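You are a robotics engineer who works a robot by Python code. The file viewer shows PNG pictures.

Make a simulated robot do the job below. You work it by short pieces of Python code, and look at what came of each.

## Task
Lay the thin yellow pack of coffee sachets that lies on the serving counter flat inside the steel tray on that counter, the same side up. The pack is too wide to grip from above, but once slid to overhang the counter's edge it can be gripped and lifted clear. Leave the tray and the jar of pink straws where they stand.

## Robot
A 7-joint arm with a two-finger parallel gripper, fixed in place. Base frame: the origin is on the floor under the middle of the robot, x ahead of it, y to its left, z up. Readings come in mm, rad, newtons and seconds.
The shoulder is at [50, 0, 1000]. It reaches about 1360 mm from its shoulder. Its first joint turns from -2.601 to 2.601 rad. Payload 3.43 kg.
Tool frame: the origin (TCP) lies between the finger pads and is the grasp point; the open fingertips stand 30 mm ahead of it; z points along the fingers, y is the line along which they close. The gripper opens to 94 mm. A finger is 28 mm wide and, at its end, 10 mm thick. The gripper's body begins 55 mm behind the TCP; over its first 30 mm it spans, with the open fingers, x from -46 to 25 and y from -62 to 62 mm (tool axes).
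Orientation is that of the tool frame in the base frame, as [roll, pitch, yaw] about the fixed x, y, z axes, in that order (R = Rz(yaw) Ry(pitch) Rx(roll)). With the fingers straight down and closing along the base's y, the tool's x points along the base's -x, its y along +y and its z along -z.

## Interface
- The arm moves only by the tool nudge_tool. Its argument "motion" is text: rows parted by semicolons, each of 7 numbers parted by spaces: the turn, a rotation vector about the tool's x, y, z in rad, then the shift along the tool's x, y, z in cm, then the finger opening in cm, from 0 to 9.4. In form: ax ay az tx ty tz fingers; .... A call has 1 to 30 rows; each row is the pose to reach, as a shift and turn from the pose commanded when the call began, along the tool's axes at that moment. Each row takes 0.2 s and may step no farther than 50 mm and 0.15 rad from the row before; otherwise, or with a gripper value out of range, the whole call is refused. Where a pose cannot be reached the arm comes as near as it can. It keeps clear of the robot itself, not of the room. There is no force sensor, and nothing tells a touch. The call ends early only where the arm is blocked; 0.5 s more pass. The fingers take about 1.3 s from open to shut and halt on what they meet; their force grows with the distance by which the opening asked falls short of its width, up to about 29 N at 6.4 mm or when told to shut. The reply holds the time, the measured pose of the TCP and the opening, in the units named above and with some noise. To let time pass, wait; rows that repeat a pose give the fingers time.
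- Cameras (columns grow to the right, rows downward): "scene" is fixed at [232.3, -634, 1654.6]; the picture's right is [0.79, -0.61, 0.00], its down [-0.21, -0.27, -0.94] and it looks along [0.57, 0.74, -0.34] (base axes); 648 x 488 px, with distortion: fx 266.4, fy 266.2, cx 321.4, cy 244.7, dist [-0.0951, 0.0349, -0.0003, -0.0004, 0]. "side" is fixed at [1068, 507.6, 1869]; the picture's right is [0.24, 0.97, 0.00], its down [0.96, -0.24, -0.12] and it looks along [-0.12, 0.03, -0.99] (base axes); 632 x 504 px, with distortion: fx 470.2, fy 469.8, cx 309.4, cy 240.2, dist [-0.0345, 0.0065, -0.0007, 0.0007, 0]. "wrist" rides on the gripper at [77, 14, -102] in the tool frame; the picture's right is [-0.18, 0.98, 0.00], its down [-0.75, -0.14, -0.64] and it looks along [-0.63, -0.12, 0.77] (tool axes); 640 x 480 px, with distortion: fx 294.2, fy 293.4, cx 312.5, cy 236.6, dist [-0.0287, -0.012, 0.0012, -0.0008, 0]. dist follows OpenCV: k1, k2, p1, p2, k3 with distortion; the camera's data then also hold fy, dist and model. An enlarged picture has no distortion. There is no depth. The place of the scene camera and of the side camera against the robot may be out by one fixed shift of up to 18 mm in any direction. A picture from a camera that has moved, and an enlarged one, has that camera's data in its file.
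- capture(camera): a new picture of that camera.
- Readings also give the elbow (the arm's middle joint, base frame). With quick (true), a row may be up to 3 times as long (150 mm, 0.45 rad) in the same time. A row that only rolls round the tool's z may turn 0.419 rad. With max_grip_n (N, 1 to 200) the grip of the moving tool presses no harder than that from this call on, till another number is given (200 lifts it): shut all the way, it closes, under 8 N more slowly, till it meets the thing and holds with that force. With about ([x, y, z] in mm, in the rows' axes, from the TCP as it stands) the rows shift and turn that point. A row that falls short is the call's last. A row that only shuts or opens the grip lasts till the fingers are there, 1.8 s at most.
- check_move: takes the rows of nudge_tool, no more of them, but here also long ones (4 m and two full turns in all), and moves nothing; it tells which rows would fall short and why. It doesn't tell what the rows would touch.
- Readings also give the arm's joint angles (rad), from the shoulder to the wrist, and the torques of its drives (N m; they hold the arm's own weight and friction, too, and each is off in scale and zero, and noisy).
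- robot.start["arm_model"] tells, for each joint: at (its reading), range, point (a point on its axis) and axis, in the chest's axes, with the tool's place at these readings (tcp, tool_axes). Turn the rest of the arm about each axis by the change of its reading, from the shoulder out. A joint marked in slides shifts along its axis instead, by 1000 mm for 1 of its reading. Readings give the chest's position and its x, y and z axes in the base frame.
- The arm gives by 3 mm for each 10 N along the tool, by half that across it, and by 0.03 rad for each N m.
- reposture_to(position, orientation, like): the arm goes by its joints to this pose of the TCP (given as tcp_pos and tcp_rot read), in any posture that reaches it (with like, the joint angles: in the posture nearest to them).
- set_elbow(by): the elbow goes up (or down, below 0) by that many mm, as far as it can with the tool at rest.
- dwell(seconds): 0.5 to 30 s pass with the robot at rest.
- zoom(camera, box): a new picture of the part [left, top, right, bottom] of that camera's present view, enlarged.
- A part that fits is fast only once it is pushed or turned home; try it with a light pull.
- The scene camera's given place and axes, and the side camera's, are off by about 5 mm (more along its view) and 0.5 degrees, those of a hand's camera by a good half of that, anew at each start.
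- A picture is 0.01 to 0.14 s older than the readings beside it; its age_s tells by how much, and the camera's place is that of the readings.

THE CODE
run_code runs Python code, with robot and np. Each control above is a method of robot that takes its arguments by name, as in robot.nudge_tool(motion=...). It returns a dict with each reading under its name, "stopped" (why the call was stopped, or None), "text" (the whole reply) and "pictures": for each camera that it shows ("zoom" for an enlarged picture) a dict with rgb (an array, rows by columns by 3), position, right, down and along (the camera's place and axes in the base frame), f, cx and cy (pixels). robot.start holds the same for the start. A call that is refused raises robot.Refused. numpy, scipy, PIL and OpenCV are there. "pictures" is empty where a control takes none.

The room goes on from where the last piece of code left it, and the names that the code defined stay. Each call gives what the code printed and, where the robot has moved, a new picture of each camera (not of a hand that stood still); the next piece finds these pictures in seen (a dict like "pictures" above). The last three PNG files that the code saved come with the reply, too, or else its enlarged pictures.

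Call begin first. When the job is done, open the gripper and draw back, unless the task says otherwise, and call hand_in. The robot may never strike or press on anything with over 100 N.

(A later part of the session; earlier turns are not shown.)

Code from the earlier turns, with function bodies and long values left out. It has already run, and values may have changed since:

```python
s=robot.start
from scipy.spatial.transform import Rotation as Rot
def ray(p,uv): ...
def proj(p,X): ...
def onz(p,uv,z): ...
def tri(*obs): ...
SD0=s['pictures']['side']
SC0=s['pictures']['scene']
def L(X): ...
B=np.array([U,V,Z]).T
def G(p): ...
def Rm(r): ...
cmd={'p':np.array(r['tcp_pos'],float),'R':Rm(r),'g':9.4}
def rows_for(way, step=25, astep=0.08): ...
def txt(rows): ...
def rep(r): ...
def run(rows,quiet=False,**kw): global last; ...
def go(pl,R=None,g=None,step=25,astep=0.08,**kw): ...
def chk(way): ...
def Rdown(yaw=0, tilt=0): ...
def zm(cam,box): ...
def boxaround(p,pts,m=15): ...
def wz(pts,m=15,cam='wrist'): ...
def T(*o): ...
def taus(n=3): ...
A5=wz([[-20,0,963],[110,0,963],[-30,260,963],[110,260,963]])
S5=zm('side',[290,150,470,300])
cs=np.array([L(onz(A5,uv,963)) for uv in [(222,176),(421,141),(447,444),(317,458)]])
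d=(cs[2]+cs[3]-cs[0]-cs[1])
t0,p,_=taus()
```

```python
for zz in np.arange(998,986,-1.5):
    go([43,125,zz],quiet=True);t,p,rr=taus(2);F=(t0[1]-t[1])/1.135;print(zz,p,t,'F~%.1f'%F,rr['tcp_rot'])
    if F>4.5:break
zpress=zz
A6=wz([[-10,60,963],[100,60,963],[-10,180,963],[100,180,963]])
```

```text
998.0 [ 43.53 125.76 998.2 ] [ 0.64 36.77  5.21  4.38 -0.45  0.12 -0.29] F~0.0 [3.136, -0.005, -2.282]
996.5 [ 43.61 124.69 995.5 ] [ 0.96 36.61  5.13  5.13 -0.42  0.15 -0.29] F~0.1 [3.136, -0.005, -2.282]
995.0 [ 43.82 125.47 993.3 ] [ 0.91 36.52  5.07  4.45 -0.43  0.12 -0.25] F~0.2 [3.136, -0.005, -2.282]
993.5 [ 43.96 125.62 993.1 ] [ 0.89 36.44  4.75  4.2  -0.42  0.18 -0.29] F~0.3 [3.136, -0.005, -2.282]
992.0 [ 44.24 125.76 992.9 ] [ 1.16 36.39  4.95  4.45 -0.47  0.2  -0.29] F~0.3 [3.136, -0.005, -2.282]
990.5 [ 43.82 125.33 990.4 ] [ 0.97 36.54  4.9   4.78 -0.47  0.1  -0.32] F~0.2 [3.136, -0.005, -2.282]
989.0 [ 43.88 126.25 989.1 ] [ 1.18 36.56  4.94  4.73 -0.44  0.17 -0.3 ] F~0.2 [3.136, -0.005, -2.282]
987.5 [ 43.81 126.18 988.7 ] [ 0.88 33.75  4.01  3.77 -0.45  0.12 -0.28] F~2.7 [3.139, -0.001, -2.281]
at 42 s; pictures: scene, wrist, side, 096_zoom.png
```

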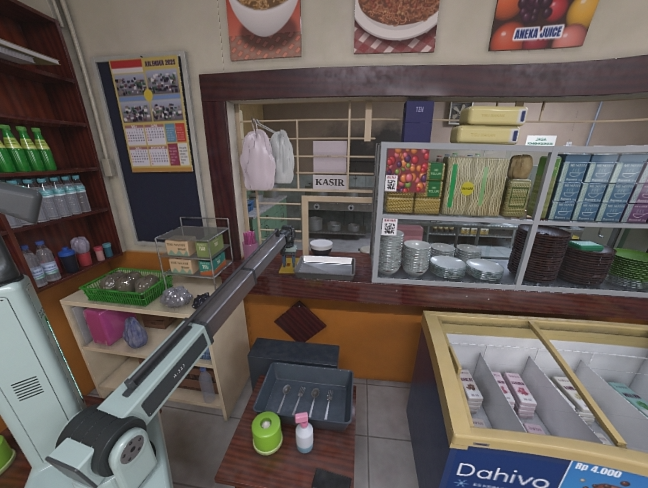

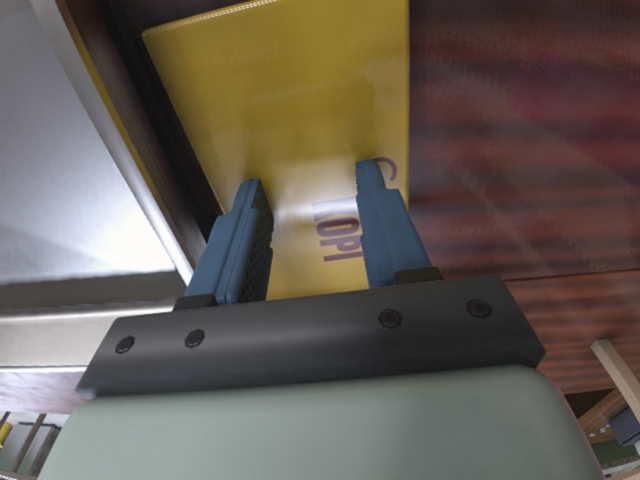

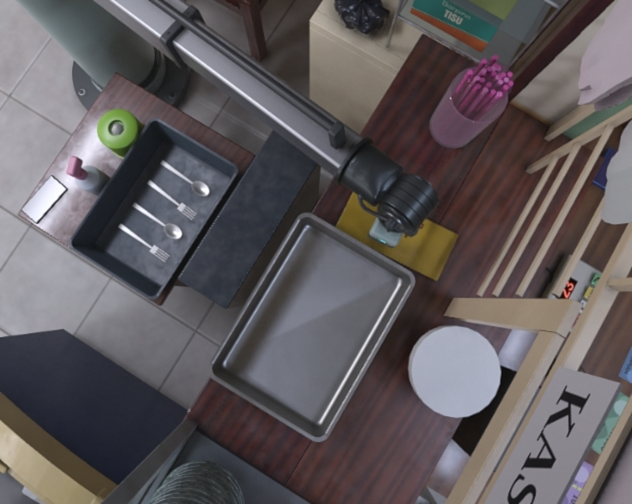

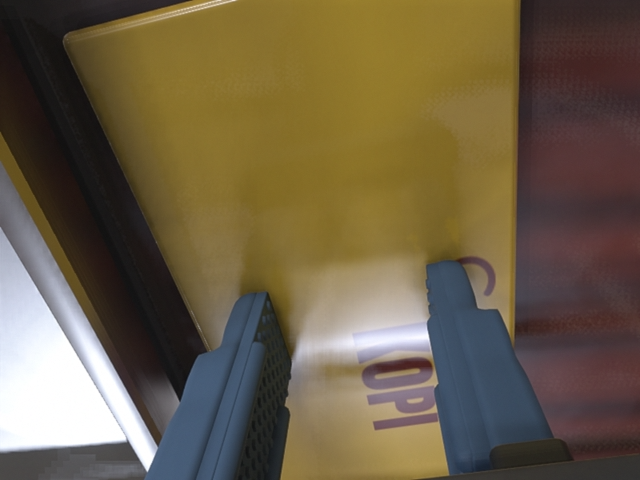

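```python
go([43,125,986.3]);go([23,95,986.3],step=4);t,p,rr=taus(2);print(p,t)
```

```text
t 42.7 tcp [ 43.74 126.11 988.6 ] err [0.74 1.11 2.3 ] aerr(deg) [0.05 0.04 0.07] open 45.5 stop None
   q [-0.63, 1.735, 0.316, 0.337, 0.0, -1.735, -0.23] tau [1.04, 31.86, 3.69, 3.3, -0.49, 0.17, -0.25]
t 45.1 tcp [ 24.91  96.64 987.9 ] err [1.91 1.64 1.6 ] aerr(deg) [ 0.05  0.04 -0.04] open 45.4 stop None
   q [-0.644, 1.738, 0.3, 0.319, 0.0, -1.738, -0.215] tau [-0.02, 29.96, 2.9, 1.94, -0.22, -0.18, -0.27]
[ 24.91  96.64 987.9 ] [-0.1  29.71  2.71  2.12 -0.21 -0.15 -0.25]
at 46 s; pictures: scene, wrist, side
```

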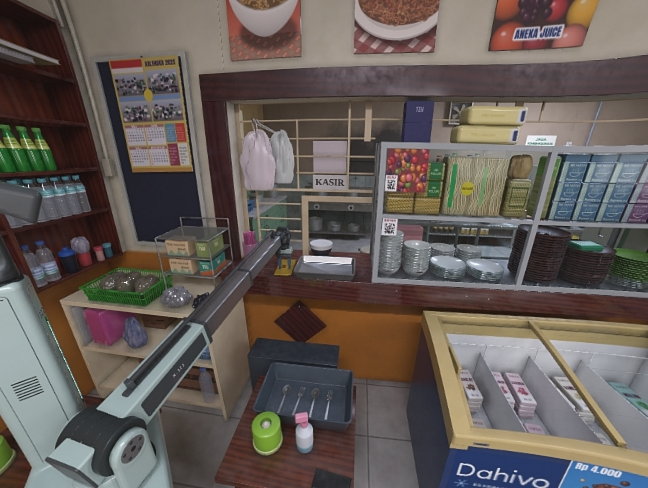

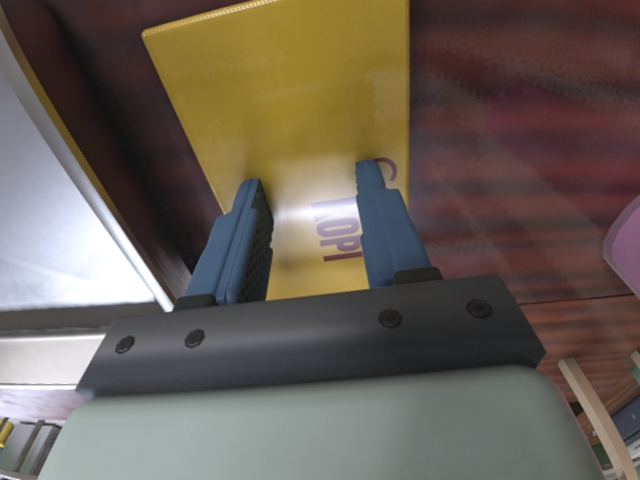

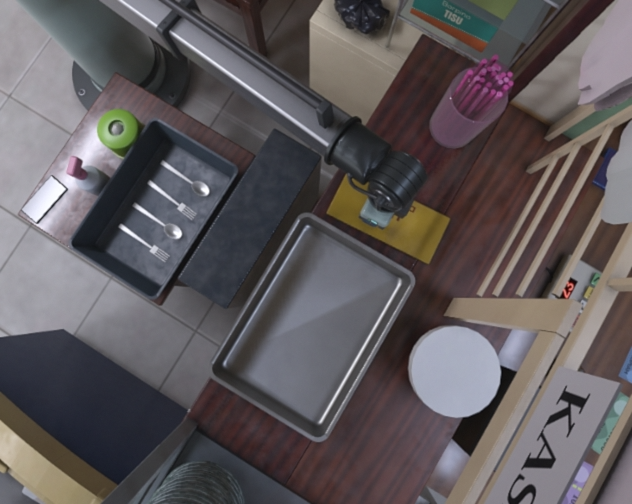

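```python
go([0,50,986.3],Rdown(0),step=5);go([0,50,1000],step=4);go([0,-10,1110],g=9.4);robot.dwell(seconds=1.5)
A7=wz([[-55,-40,959],[55,-40,959],[-55,200,959],[55,200,959]])
```

```text
t 48.6 tcp [  0.1   50.31 988.2 ] err [0.1  0.31 1.9 ] aerr(deg) [ 0.   -0.03  0.03] open 45.5 stop None
   q [-0.66, 1.747, 0.278, 0.297, 0.0, -1.745, -0.12] tau [0.75, 28.05, 3.71, 3.56, -0.33, 0.06, -0.2]
t 49.7 tcp [  1.59  50.39 999.6 ] err [ 1.59  0.39 -0.4 ] aerr(deg) [ 0.   -0.03  0.03] open 45.4 stop None
   q [-0.66, 1.758, 0.278, 0.297, 0.0, -1.756, -0.12] tau [1.15, 34.29, 5.26, 4.74, -0.49, 0.08, -0.31]
t 51.5 tcp [   2.26  -10.56 1109.9 ] err [ 2.26 -0.56 -0.1 ] aerr(deg) [ 0.11 -0.03  0.03] open 93.9 stop None
   q [-0.653, 1.873, 0.262, 0.281, 0.0, -1.869, -0.129] tau [0.72, 31.71, 10.36, 8.7, -0.43, 0.1, -0.31]
at 53 s; pictures: scene, wrist, side, 108_zoom.png
```

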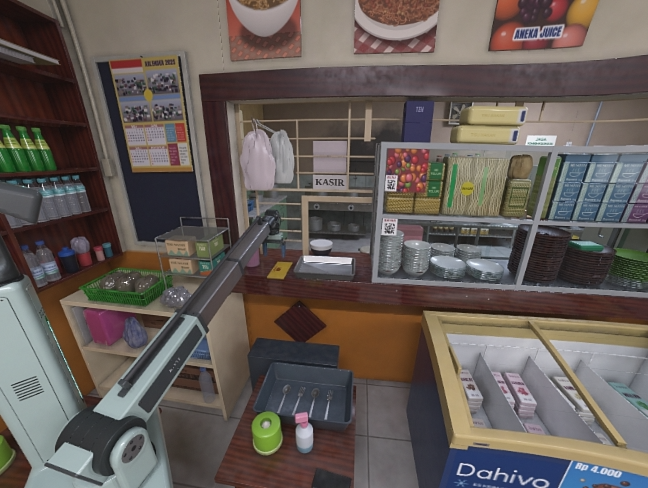

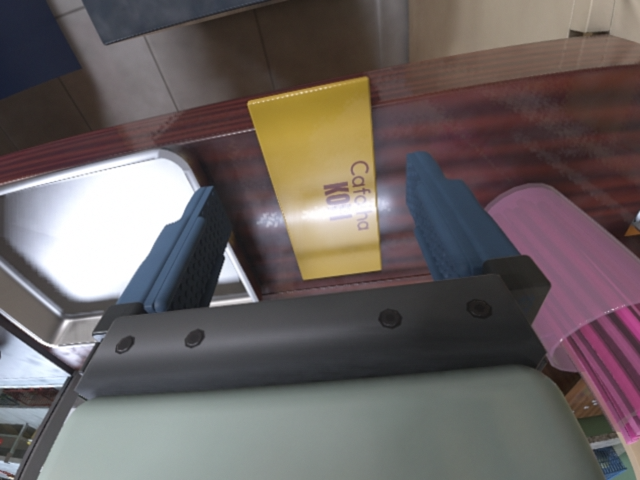

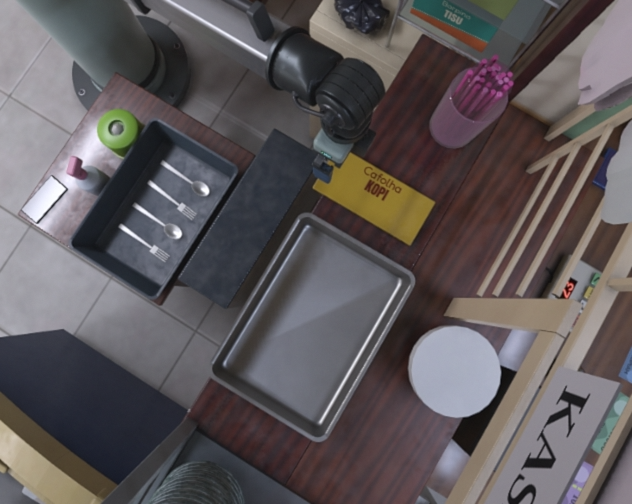

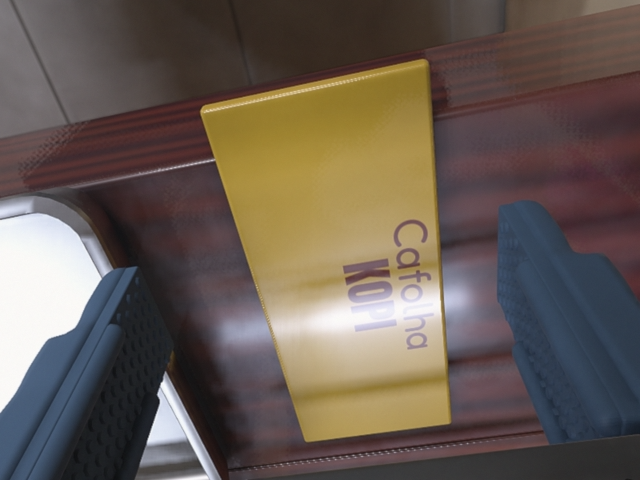

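```python
cs=np.array([L(onz(A7,uv,963)) for uv in [(201,113),(429,64),(451,424),(305,442)]]);print(cs,cs.mean(0))
ed=np.array([L(onz(A7,uv,956)) for uv in [(90,184),(210,160),(450,114)]]);print(ed)
over=ed[:,1].mean()-cs[:2,1].mean();print('overhang',over)
cu,cv=cs.mean(0)[:2];dv=68-over
go([cu,cv+10,1030],g=4.5);go([cu,cv+10,996],step=10);robot.dwell(seconds=1);go([cu,cv+10,986.5],step=3)
```

```text
[[ 49.22 -28.88 963.  ]
 [-47.63 -30.09 963.  ]
 [-49.5  184.83 963.  ]
 [ 47.84 184.64 963.  ]] [ -0.02  77.63 963.  ]
[[113.36  -6.16 956.  ]
 [ 53.55  -6.73 956.  ]
 [-56.52  -6.93 956.  ]]
overhang 22.87518389404821
t 54.8 tcp [   0.15   87.79 1028.8 ] err [ 0.16  0.16 -1.2 ] aerr(deg) [-0.06 -0.03  0.03] open 45.0 stop None
   q [-0.663, 1.777, 0.3, 0.318, 0.0, -1.778, -0.115] tau [1.14, 35.08, 6.31, 5.69, -0.44, 0.33, -0.31]
t 55.9 tcp [  0.43  87.08 994.2 ] err [ 0.45 -0.54 -1.8 ] aerr(deg) [-0.06 -0.03  0.03] open 45.0 stop None
   q [-0.665, 1.747, 0.297, 0.314, 0.0, -1.747, -0.115] tau [0.55, 35.6, 5.0, 4.47, -0.47, 0.14, -0.32]
t 58.0 tcp [  0.85  88.36 989.6 ] err [0.87 0.73 3.1 ] aerr(deg) [-0.06 -0.03  0.03] open 45.0 stop None
   q [-0.665, 1.74, 0.297, 0.314, 0.0, -1.74, -0.115] tau [0.82, 29.7, 3.59, 3.46, -0.47, 0.14, -0.24]
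at 58 s; pictures: scene, wrist, side
```

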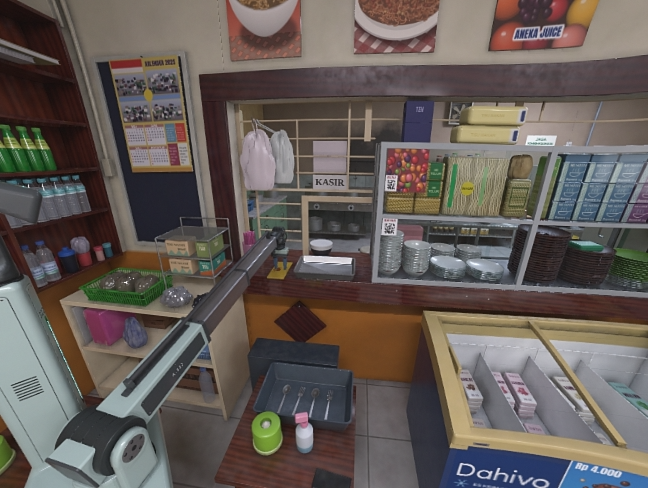

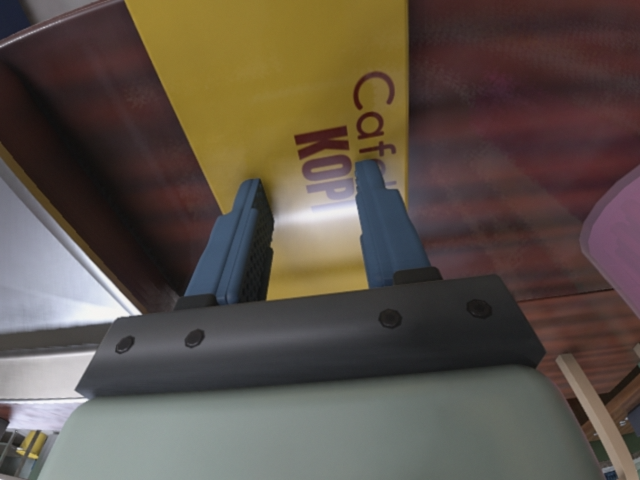

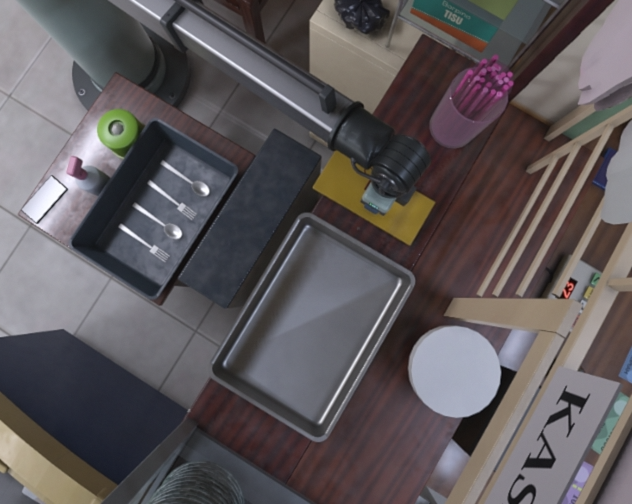

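```python
go([cu,cv+10-dv,986.5],step=4);go([cu,cv+10-dv,1000],step=3);go([0,-40,1110],g=9.4);robot.dwell(seconds=1.5)
A8=wz([[-55,-85,959],[55,-85,959],[-55,150,959],[55,150,959]])
def Rgrip(yaw=0,pitch=0):
    # tool y up; yaw ccw from V; pitch down deg
    R=np.array([[-1,0,0],[0,0,1],[0,1,0.]]).T
    return B@Rot.from_euler('z',yaw,degrees=True).as_matrix()@Rot.from_euler('x',-pitch,degrees=True).as_matrix()@R
print(np.linalg.det(Rgrip()),B.T@Rgrip(-90,25))
print('box top',T((SD0,(277,131)),(SC0,(256,339))),T((SD0,(184,283)),(SC0,(338,364))),T((SD0,(322,156)),(SC0,(256,339))))
```

```text
t 60.9 tcp [  0.35  44.16 987.3 ] err [0.37 1.66 0.8 ] aerr(deg) [ 0.   -0.03  0.03] open 45.0 stop None
   q [-0.658, 1.747, 0.274, 0.291, 0.0, -1.747, -0.12] tau [1.95, 29.73, 3.77, 3.33, -0.59, -0.1, -0.31]
t 62.2 tcp [ -0.27  42.39 999.  ] err [-0.25 -0.11 -1.  ] aerr(deg) [-0.06 -0.03  0.03] open 45.0 stop None
   q [-0.66, 1.759, 0.276, 0.293, 0.0, -1.759, -0.12] tau [1.14, 33.65, 5.63, 5.04, -0.46, 0.18, -0.26]
t 63.8 tcp [   0.96  -39.63 1109.8 ] err [ 0.96  0.37 -0.2 ] aerr(deg) [0.29 0.03 0.03] open 94.2 stop None
   q [-0.649, 1.881, 0.25, 0.265, 0.0, -1.876, -0.131] tau [0.52, 31.5, 10.42, 8.18, -0.5, 0.11, -0.26]
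0.9999999999999998 [[-0.    0.42  0.91]
 [ 1.    0.    0.  ]
 [ 0.    0.91 -0.42]]
box top (array([ -74.98, -209.84,  685.24]), [17.3, 17.3]) (array([ 385.6 , -227.72,  583.27]), [8.0, 8.0]) (array([-118.79,  -91.72,  579.56]), [6.6, 6.6])
at 65 s; pictures: scene, wrist, side, 120_zoom.png
```

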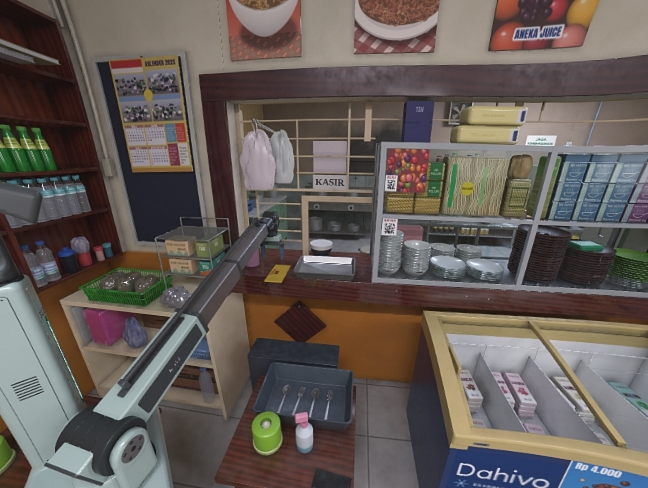

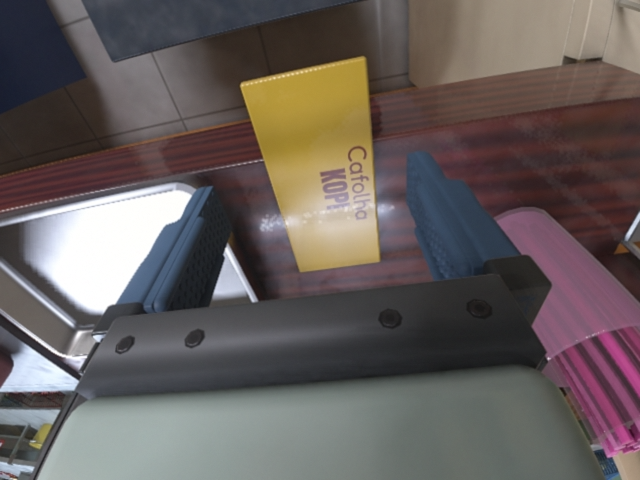

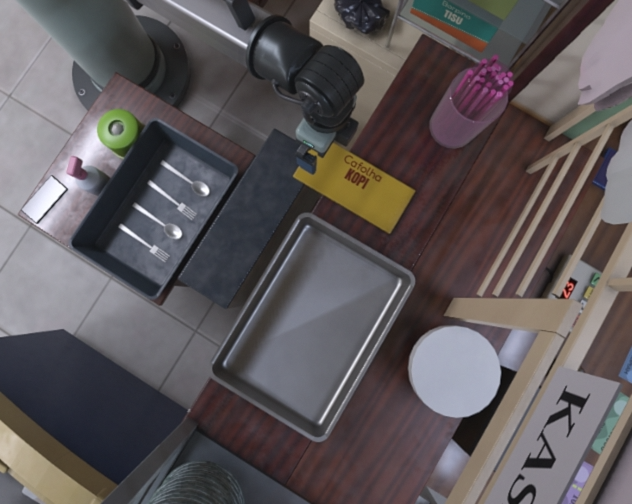

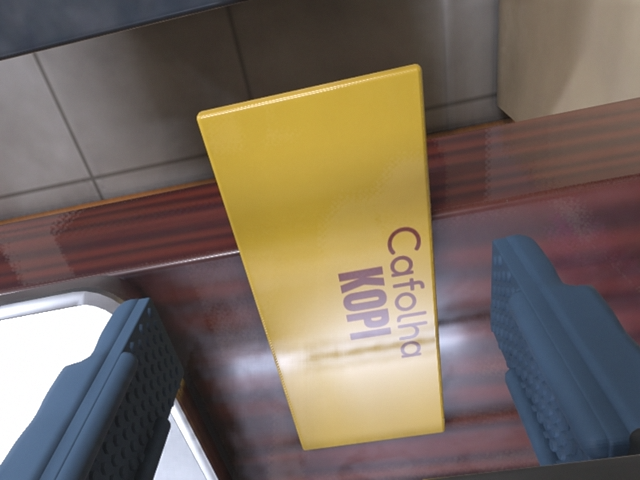

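```python
cs=np.array([L(onz(A8,uv,963)) for uv in [(197,120),(420,69),(444,432),(303,450)]]);print(cs,cs.mean(0))
ed=np.array([L(onz(A8,uv,956)) for uv in [(110,273),(235,252),(450,212)]]);print(ed)
am=s['arm_model']
def fk(q):
    p=np.array(am['tcp'],float);R=np.array(am['tool_axes'],float).T
    for i in range(6,-1,-1):
        d=q[i]-am['at'][i];ax=np.array(am['axis'][i]);ax=ax/np.linalg.norm(ax);pt=np.array(am['point'][i])
        if am['slides'][i]: p=p+ax*d*1000
        else:
            Q=Rot.from_rotvec(ax*d).as_matrix();p=pt+Q@(p-pt);R=Q@R
    return p+np.array([-1.3,0.5,1000.3]),R
from scipy.optimize import least_squares
def ik(p,R,q0):
    def f(q):
        a,b=fk(q);return np.r_[(a-p)/200,Rot.from_matrix(b@R.T).as_rotvec(),(q[3]-q[2]-0.02)]
    return least_squares(f,q0).x
q=np.array(last['joint angles']);print(L(fk(q)[0]))
path=[([0,-150,1110],Rdown(0)),([0,-170,1050],Rgrip(0,35)),([0,-140,956],Rgrip(0,0)),([0,-55,956],Rgrip(0,0)),([0,-55,1090],Rgrip(0,0)),([0,-55,1160],Rgrip(0,22)),([150,30,1160],Rgrip(-60,22)),([215,110,1140],Rgrip(-90,22)),([215,110,1040],Rgrip(-90,25)),([200,110,1010],Rgrip(-90,55))]
pp,RR=cmd['p'],cmd['R']
for pl,R in path:
    rv=Rot.from_matrix(RR.T@R).as_rotvec()
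    for t in np.linspace(0.1,1,10):
        q=ik(pp+(G(pl)-pp)*t,RR@Rot.from_rotvec(rv*t).as_matrix(),q)
    pp,RR=G(pl),R;print(pl,q,'wrist',L(pp-200*R[:,2]))
chk([(G(p),R,9.4) for p,R in path])
```

```text
[[ 52.56 -72.34 963.  ]
 [-44.65 -73.68 963.  ]
 [-46.28 142.04 963.  ]
 [ 51.34 141.86 963.  ]] [  3.24  34.47 963.  ]
[[126.84  -7.41 956.  ]
 [ 56.33  -6.68 956.  ]
 [-56.16  -7.52 956.  ]]
[  -0.91  -39.78 1110.12]
[0, -150, 1110] [-0.63  1.92  0.2   0.22  0.   -1.92 -0.15] wrist [  -0. -150. 1310.]
[0, -170, 1050] [-0.59  1.81  0.09  0.11  0.2  -0.87  1.33] wrist [   0.   -333.83 1164.72]
[0, -140, 956] [-0.59  1.51  0.08  0.1   1.9  -0.2  -0.34] wrist [   0. -340.  956.]
[0, -55, 956] [-0.61  1.51  0.12  0.14  1.9  -0.18 -0.34] wrist [  -0. -255.  956.]
[0, -55, 1090] [-0.61  1.69  0.12  0.14  0.96 -0.21  0.62] wrist [  -0. -255. 1090.]
[0, -55, 1160] [-0.61  1.87  0.14  0.16  0.24 -0.7   1.32] wrist [  -0.   -240.44 1234.92]
[150, 30, 1160] [-0.66  1.81  0.23  0.25 -0.98 -1.1   2.62] wrist [ -10.59  -62.72 1234.92]
[215, 110, 1140] [-0.64  1.76  0.31  0.33 -1.17 -1.51  2.91] wrist [  29.56  110.   1214.92]
[215, 110, 1040] [-0.64  1.68  0.3   0.32 -1.12 -1.49  2.98] wrist [  33.74  110.   1124.52]
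[200, 110, 1010] [-0.59  1.72  0.31  0.33 -0.6  -1.59  2.9 ] wrist [  85.28  110.   1173.83]
every row is in reach
at 65 s; pictures: scene, wrist, side
```

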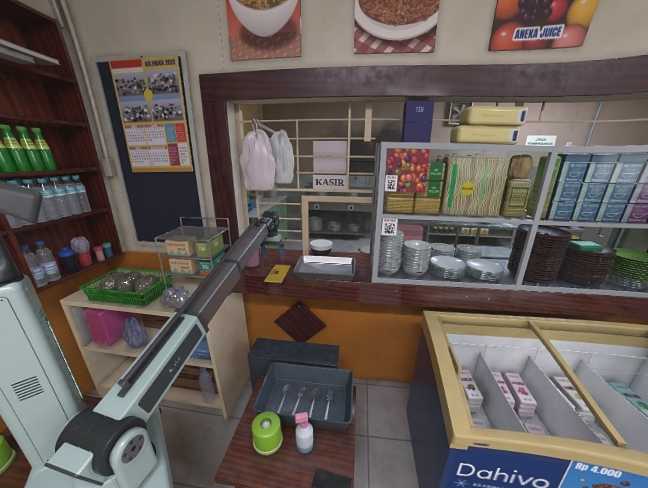

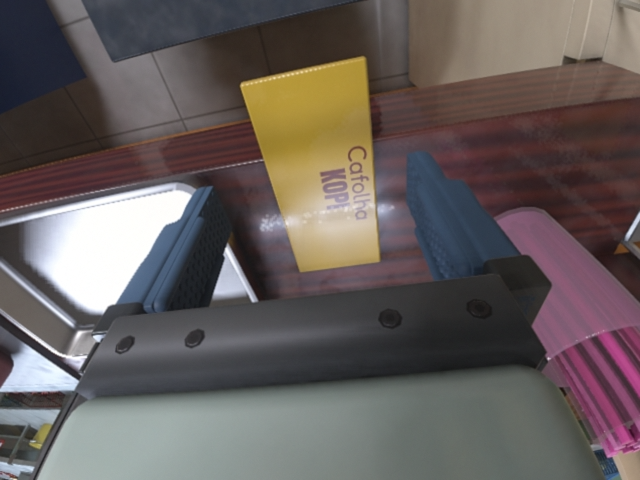

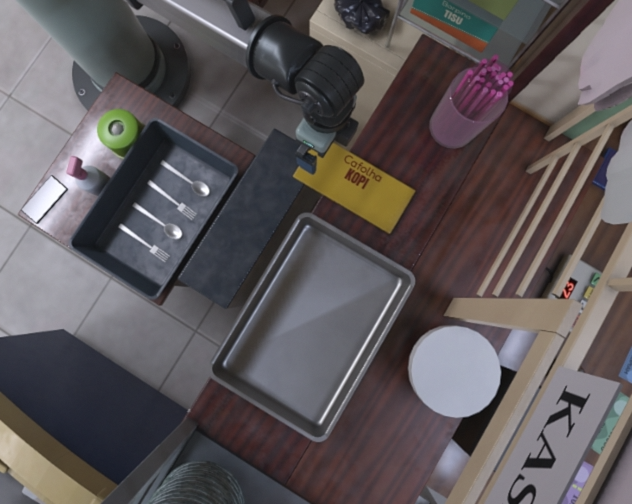

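```python
for yaw in (-90,-85,-80):
    print(yaw,[round(ik(G([210,105,1030]),Rgrip(yaw,pt),np.array([-0.64,1.68,0.3,0.32,-1.12,-1.49,2.98]))[6],3) for pt in (20,25,30,40,50,60)])
go([0,-160,1110]);go([0,-180,1060],Rgrip(0,35),astep=0.1);go([2,-160,1000],Rgrip(0,8),astep=0.05);go([2,-150,957],Rgrip(0,0),g=6,step=8,astep=0.02)
robot.dwell(seconds=1)
C9=wz([[-90,-260,880],[90,0,1040],[90,-260,880],[-90,50,1040]],5,'scene')
```

```text
-90 [np.float64(3.013), np.float64(2.99), np.float64(2.968), np.float64(2.928), np.float64(2.896), np.float64(2.871)]
-85 [np.float64(2.979), np.float64(2.949), np.float64(2.92), np.float64(2.868), np.float64(2.826), np.float64(2.794)]
-80 [np.float64(2.943), np.float64(2.905), np.float64(2.869), np.float64(2.806), np.float64(2.754), np.float64(2.715)]
t 66.8 tcp [   0.38 -159.63 1110.9 ] err [0.38 0.37 0.9 ] aerr(deg) [0.23 0.03 0.03] open 94.2 stop None
   q [-0.63, 1.922, 0.194, 0.209, 0.0, -1.918, -0.148] tau [1.13, 26.89, 11.97, 10.29, -0.52, 0.11, -0.33]
t 71.0 tcp [   1.77 -178.43 1059.8 ] err [ 1.77  1.57 -0.2 ] aerr(deg) [ 0.1   0.17 -0.1 ] open 94.2 stop None
   q [-0.59, 1.826, 0.087, 0.103, 0.199, -0.885, 1.339] tau [1.39, 22.17, 8.05, 7.24, -0.27, 1.2, -0.24]
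t 73.3 tcp [   3.   -160.39  999.2 ] err [ 1.   -0.39 -0.8 ] aerr(deg) [-0.26  0.   -0.05] open 94.2 stop None
   q [-0.583, 1.614, 0.07, 0.084, 0.803, -0.271, 0.757] tau [1.17, 22.19, 0.52, 1.21, -0.31, 0.89, -0.2]
t 75.2 tcp [   1.66 -149.79  956.5 ] err [-0.34  0.21 -0.5 ] aerr(deg) [ 0.1   0.29 -0.05] open 59.9 stop None
   q [-0.586, 1.504, 0.073, 0.089, 1.908, -0.204, -0.337] tau [1.06, 23.39, -3.4, -1.84, -0.6, -0.3, -0.02]
at 76 s; pictures: scene, wrist, side, 130_zoom.png
```

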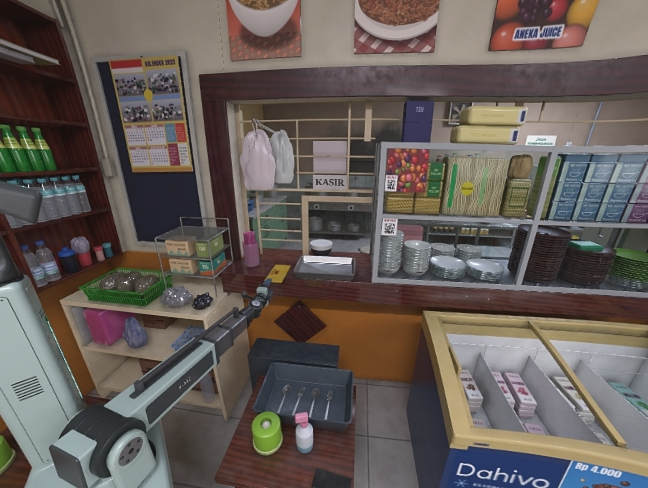

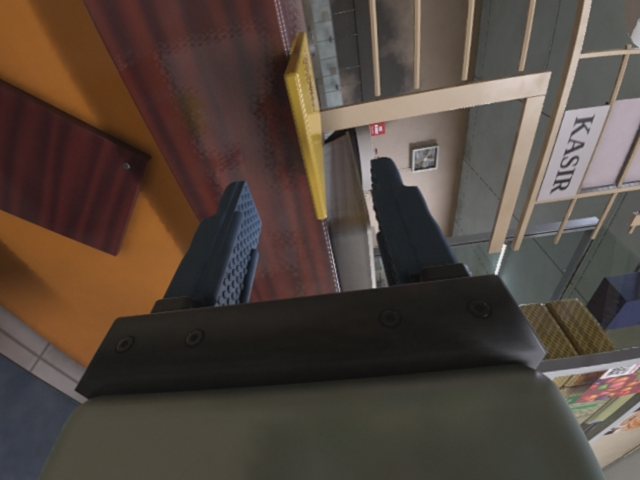

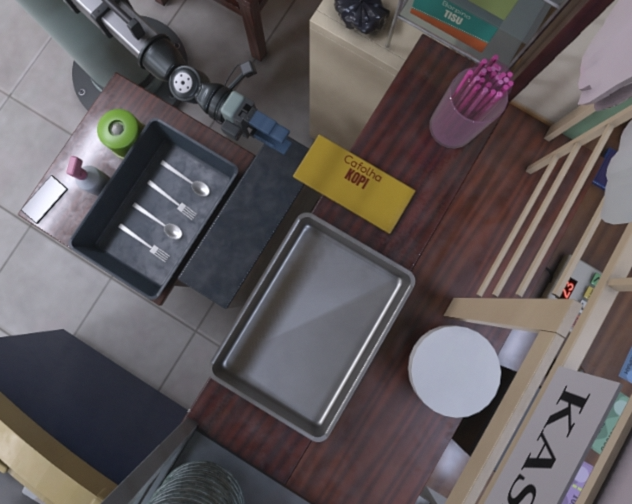

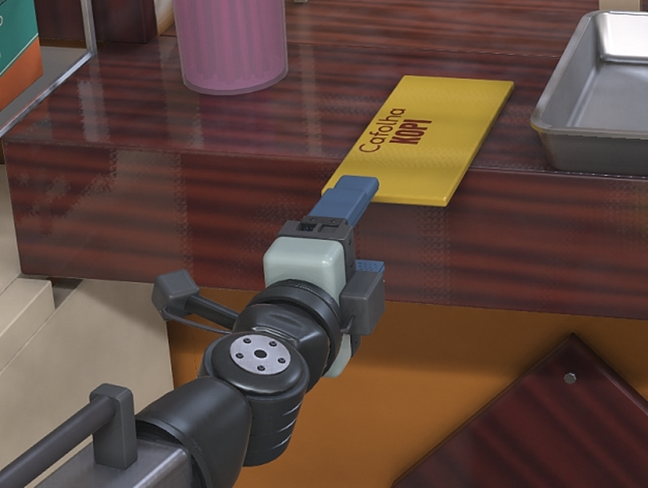

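```python
go([2,-110,957],step=10);robot.dwell(seconds=1)
A9=wz([[-50,-75,940],[55,-75,940],[-50,-75,975],[55,-75,975],[-50,0,945],[55,0,965]],10)
S9=zm('side',[240,100,430,250])
```

```text
t 77.3 tcp [   1.4  -109.07  956.6 ] err [-0.6   0.93 -0.4 ] aerr(deg) [ 0.1   0.29 -0.05] open 59.9 stop None
   q [-0.597, 1.508, 0.094, 0.108, 1.906, -0.192, -0.335] tau [1.37, 23.49, -4.31, -2.31, -0.29, -0.19, -0.28]
at 78 s; pictures: scene, wrist, side, 135_zoom.png, 136_zoom.png
```

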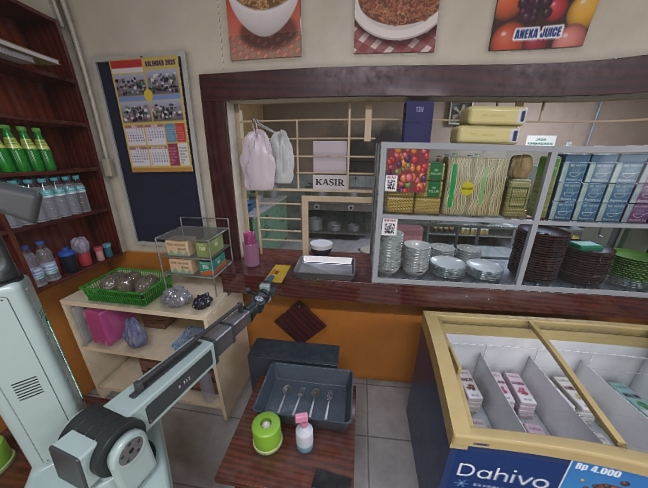

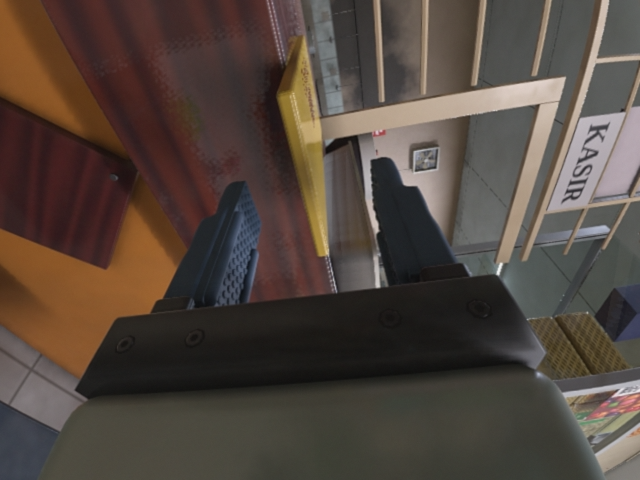

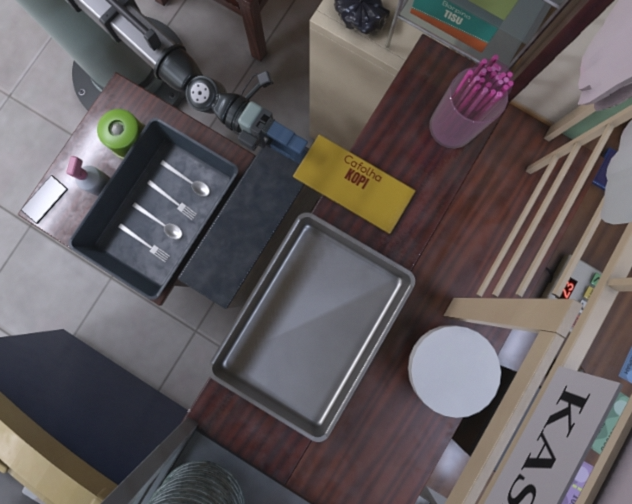

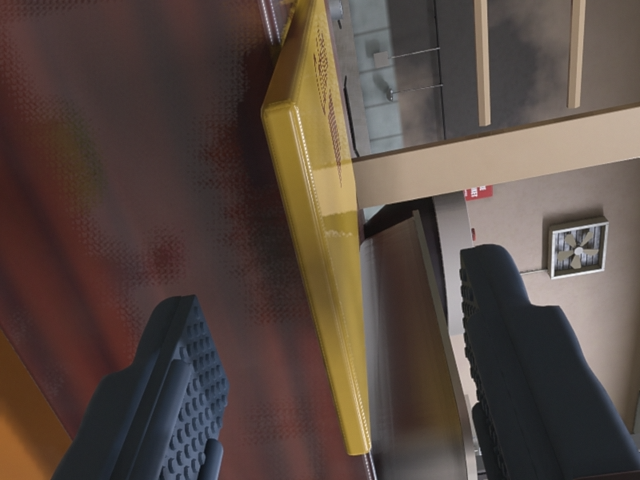

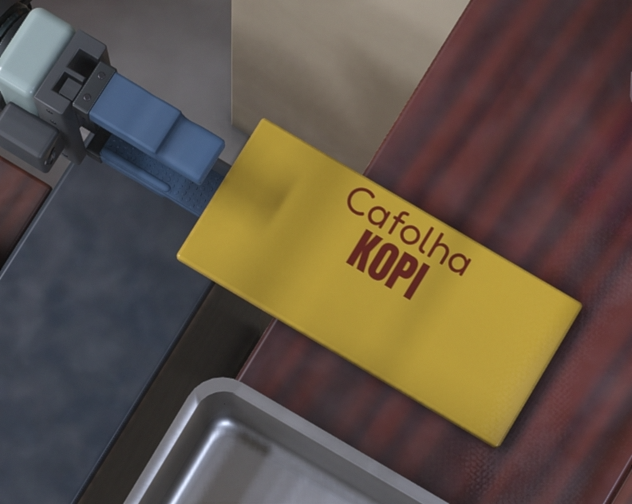

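```python
def onu(p,uv,u):
    o,v=ray(p,uv);ol=L(o);vl=B.T@v;return ol+vl*(u-ol[0])/vl[0]
print('left bot/top',onu(A9,(261,110),-44.6),onu(A9,(298,103),-44.6))
print('right bot/top',onu(A9,(347,455),52.5),onu(A9,(371,452),52.5))
print('finger inner tips',onu(A9,(195,296),1.4-13),onu(A9,(462,251),1.4-13))
print('finger outer tips',onu(A9,(160,300),1.4-13),onu(A9,(508,248),1.4-13))
print('side: upper tip',L(onz(S9,(224,141),997+7)),L(onz(S9,(199,184),997+7)),'pack',L(onz(S9,(263,118),966)),L(onz(S9,(177,257),966)),'edge',L(onz(S9,(380,150),959)))
```

```text
left bot/top [-44.6  -77.14 949.69] [-44.6  -77.86 957.37]
right bot/top [ 52.5  -77.7  949.41] [ 52.5  -77.86 956.66]
finger inner tips [-11.6  -86.37 925.87] [-11.6  -87.55 986.15]
finger outer tips [-11.6  -85.26 917.19] [-11.6  -89.86 995.39]
side: upper tip [ -18.82  -74.08 1004.  ] [  10.29  -72.99 1004.  ] pack [-54.08 -68.46 966.  ] [ 45.49 -67.54 966.  ] edge [-76.09   0.92 959.  ]
at 78 s; pictures: none, as the robot has not moved
```

```python
go([3,-110,955],step=5);go([3,-57,955],g=4,step=7);robot.dwell(seconds=1)
A10=wz([[-50,-75,940],[55,-75,940],[-50,-75,975],[55,-75,975],[-50,0,935],[55,0,975]],10)
S10=zm('side',[240,100,430,250])
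```

```text
t 78.8 tcp [   3.17 -109.69  954.1 ] err [ 0.17  0.31 -0.9 ] aerr(deg) [ 0.1   0.29 -0.05] open 59.9 stop None
   q [-0.595, 1.504, 0.094, 0.108, 1.916, -0.195, -0.347] tau [1.57, 23.67, -3.48, -1.91, -0.12, -0.33, -0.27]
t 80.8 tcp [  5.45 -56.01 954.8 ] err [ 2.45  0.99 -0.2 ] aerr(deg) [ 0.1   0.29 -0.05] open 39.9 stop None
   q [-0.607, 1.51, 0.12, 0.134, 1.915, -0.183, -0.344] tau [1.23, 24.49, -4.17, -2.26, -0.21, -0.26, -0.35]
at 82 s; pictures: scene, wrist, side, 142_zoom.png, 143_zoom.png
```

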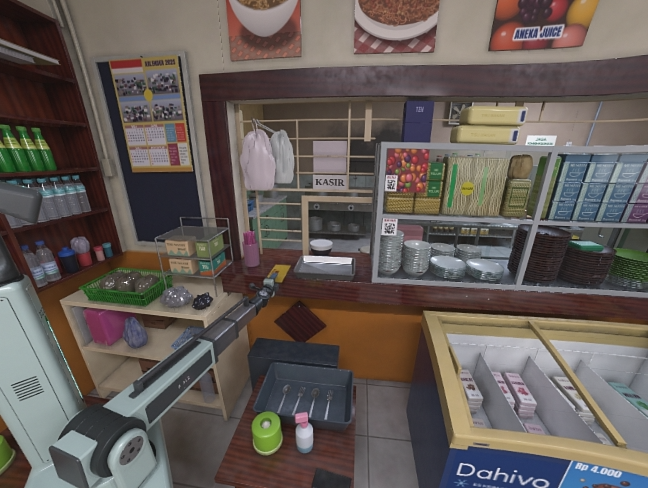

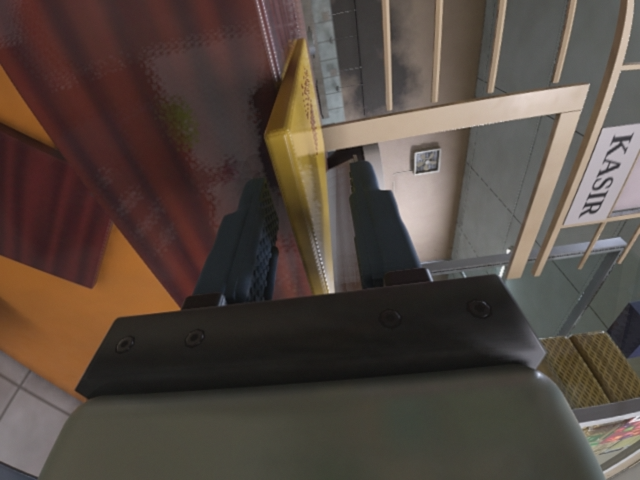

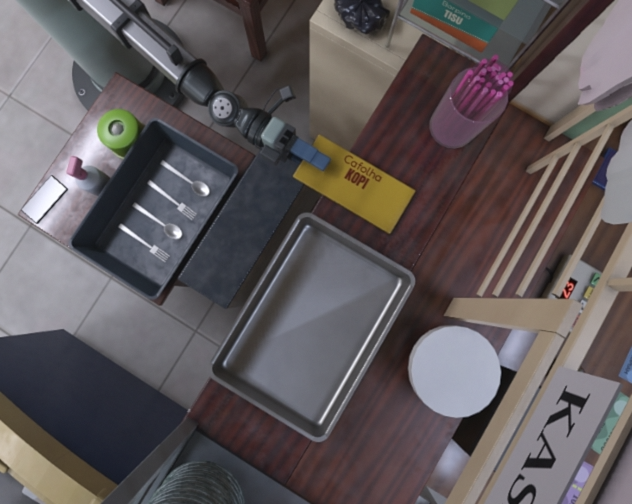

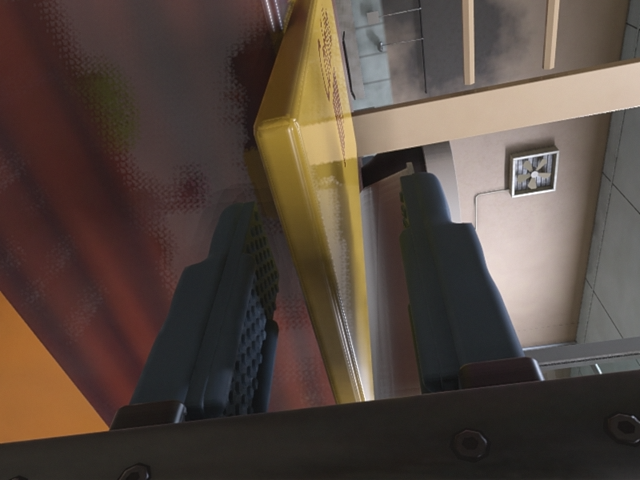

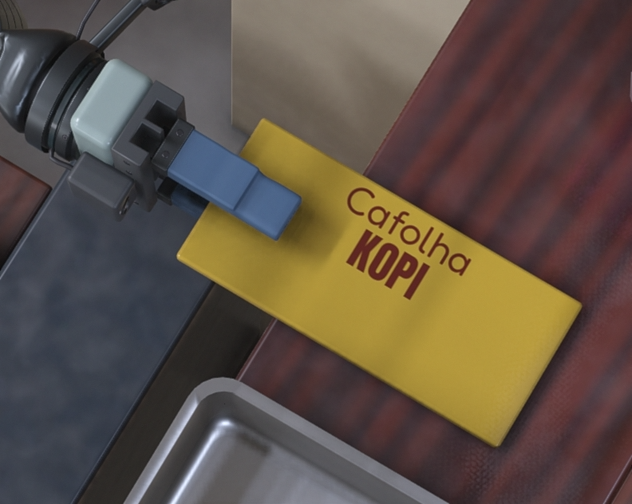

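```python
go([3,-57,955],g=2.0);robot.dwell(seconds=0.5)
go([3,-57,955],g=0,max_grip_n=22);rep(robot.dwell(seconds=1))
go([3,-57,980],step=4);rep(robot.dwell(seconds=1))
A11=wz([[-50,-75,960],[55,-75,960],[-50,-75,995],[55,-75,995],[-50,140,955],[55,140,995]],10)
C11=wz([[-70,-120,930],[70,150,1020],[70,-120,930],[-70,150,1020]],5,'scene')
```

```text
t 82.6 tcp [  5.52 -56.36 954.7 ] err [ 2.52  0.64 -0.3 ] aerr(deg) [ 0.1   0.29 -0.05] open 19.8 stop None
   q [-0.607, 1.51, 0.12, 0.134, 1.915, -0.183, -0.344] tau [0.97, 25.31, -3.86, -1.59, -0.2, -0.24, -0.27]
t 84.1 tcp [  5.52 -56.36 954.6 ] err [ 2.52  0.64 -0.4 ] aerr(deg) [ 0.1   0.17 -0.05] open 12.1 stop None
   q [-0.607, 1.51, 0.12, 0.134, 1.916, -0.183, -0.347] tau [1.24, 25.49, -3.38, -1.57, -0.09, -0.23, -0.32]
t 85.1 tcp [  5.52 -56.36 954.6 ] err [ 2.52  0.64 -0.4 ] aerr(deg) [ 0.1   0.17 -0.05] open 12.1 stop None
   q [-0.607, 1.51, 0.12, 0.134, 1.916, -0.183, -0.346] tau [1.06, 25.73, -3.73, -2.37, -0.19, -0.24, -0.24]
t 86.8 tcp [  3.11 -55.81 978.7 ] err [ 0.11  1.19 -1.3 ] aerr(deg) [-0.13  0.34  0.01] open 12.1 stop None
   q [-0.607, 1.543, 0.12, 0.134, 1.719, -0.173, -0.147] tau [0.96, 25.43, -2.46, -1.08, -0.09, 0.08, -0.31]
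t 87.8 tcp [  3.18 -55.74 978.5 ] err [ 0.18  1.26 -1.5 ] aerr(deg) [-0.13  0.34  0.01] open 12.1 stop None
   q [-0.607, 1.543, 0.12, 0.134, 1.723, -0.173, -0.15] tau [0.96, 25.9, -2.64, -0.71, -0.14, 0.0, -0.25]
at 88 s; pictures: scene, wrist, side, 152_zoom.png, 154_zoom.png
```

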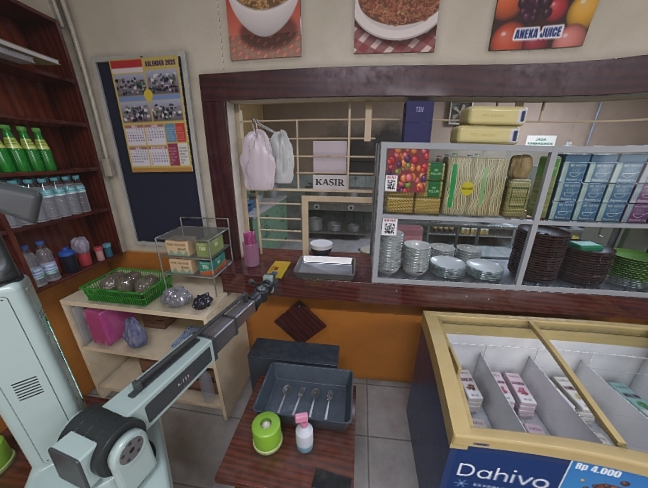

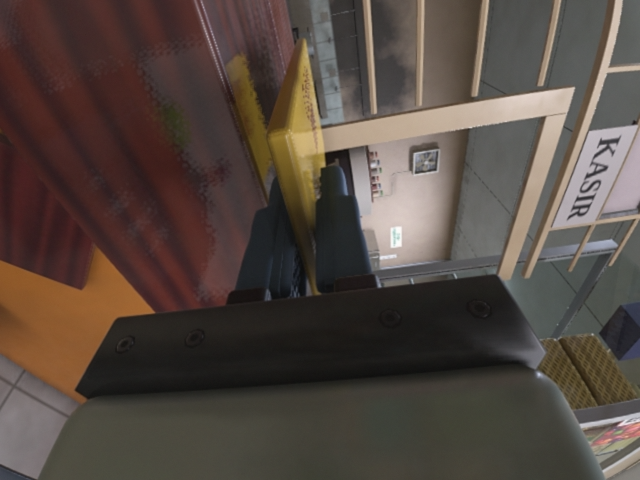

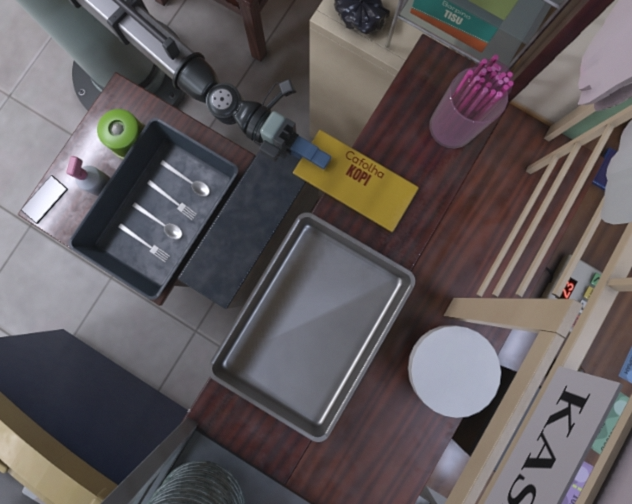

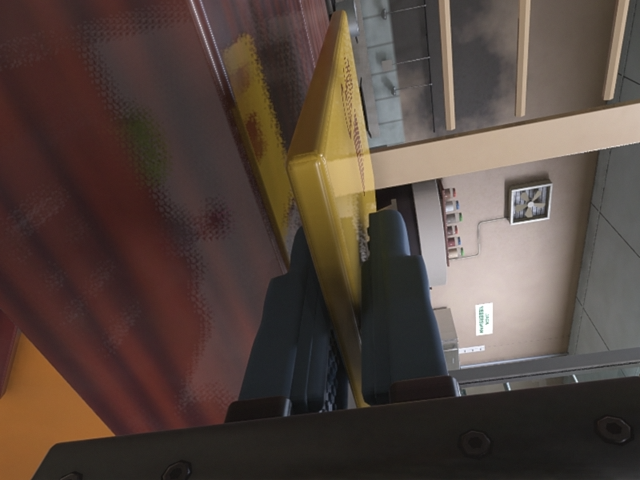

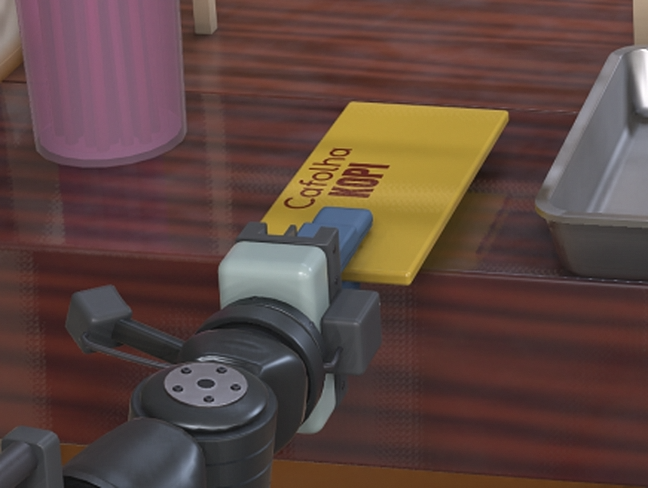

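```python
go([3,-57,1090],step=8)
go([3,-57,1150],Rgrip(0,23),step=10,astep=0.03)
chk([(G([120,0,1150]),Rgrip(-45,23),0),(G([222,103,1130]),Rgrip(-85,23),0),(G([226,103,1035]),Rgrip(-85,23),0)])
go([120,0,1150],Rgrip(-45,23),step=12,astep=0.05)
```

```text
t 91.0 tcp [   4.88  -56.15 1088.8 ] err [ 1.88  0.85 -1.2 ] aerr(deg) [-0.13  0.23  0.01] open 12.1 stop None
   q [-0.606, 1.689, 0.122, 0.136, 0.97, -0.209, 0.614] tau [1.16, 26.26, 3.54, 3.71, -0.11, 0.97, -0.31]
t 94.2 tcp [   3.82  -55.8  1150.  ] err [0.82 1.2  0.  ] aerr(deg) [0.24 0.   0.01] open 12.1 stop None
   q [-0.611, 1.859, 0.145, 0.157, 0.241, -0.705, 1.321] tau [0.72, 26.3, 10.18, 8.94, -0.27, 1.29, -0.22]
every row is in reach
t 97.8 tcp [ 120.      0.23 1150.  ] err [-0.    0.23  0.  ] aerr(deg) [-0.03  0.36 -0.08] open 12.1 stop None
   q [-0.646, 1.826, 0.195, 0.209, -0.778, -0.916, 2.405] tau [1.63, 29.31, 8.09, 6.79, -1.25, 1.1, -0.27]
at 98 s; pictures: scene, wrist, side
```

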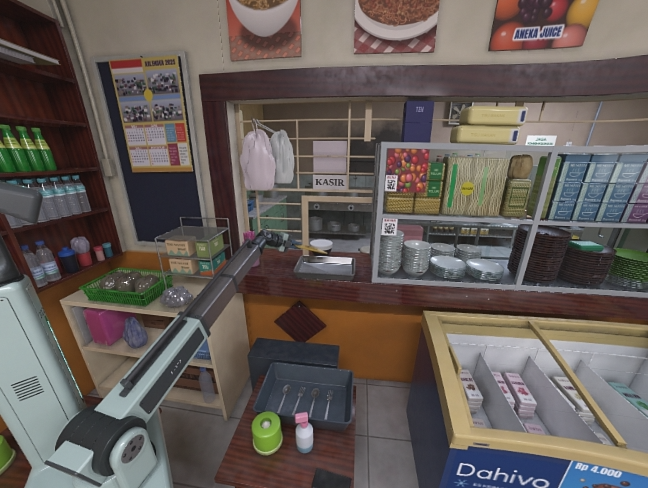

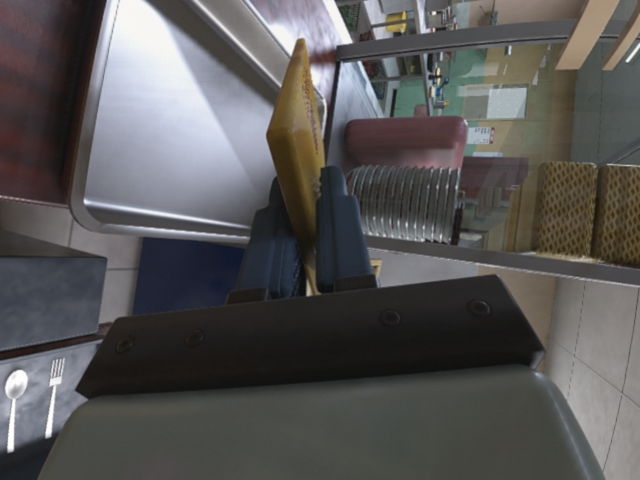

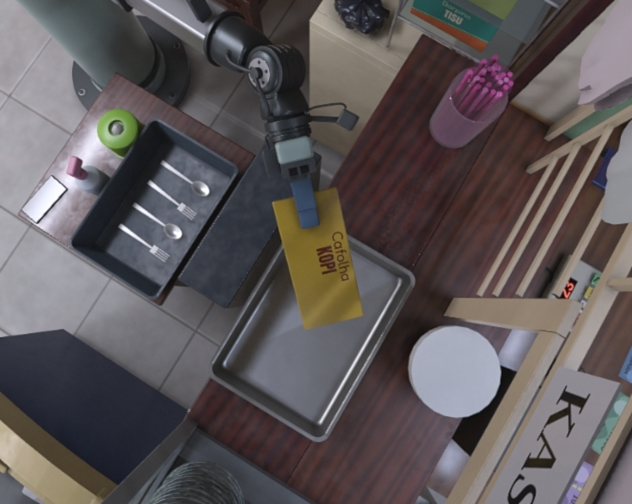

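```python
go([218,103,1130],Rgrip(-85,23),step=12,astep=0.05)
go([220,103,1065],step=8);robot.dwell(seconds=1)
S12=zm('side',[190,150,450,450])
C12=zm('scene',[265,215,365,290])
```

```text
t 101.0 tcp [ 217.91  102.97 1129.3 ] err [-0.09 -0.03 -0.7 ] aerr(deg) [-0.02  0.27 -0.19] open 12.1 stop None
   q [-0.632, 1.759, 0.302, 0.314, -1.124, -1.436, 2.875] tau [1.23, 36.1, 5.8, 5.23, -1.62, 0.64, -0.29]
t 103.3 tcp [ 220.67  102.77 1063.7 ] err [ 0.67 -0.23 -1.3 ] aerr(deg) [-0.02  0.27 -0.19] open 12.1 stop None
   q [-0.63, 1.7, 0.297, 0.309, -1.131, -1.408, 2.927] tau [1.24, 37.4, 4.28, 3.9, -1.59, 0.47, -0.37]
at 104 s; pictures: scene, wrist, side, 164_zoom.png, 165_zoom.png
```

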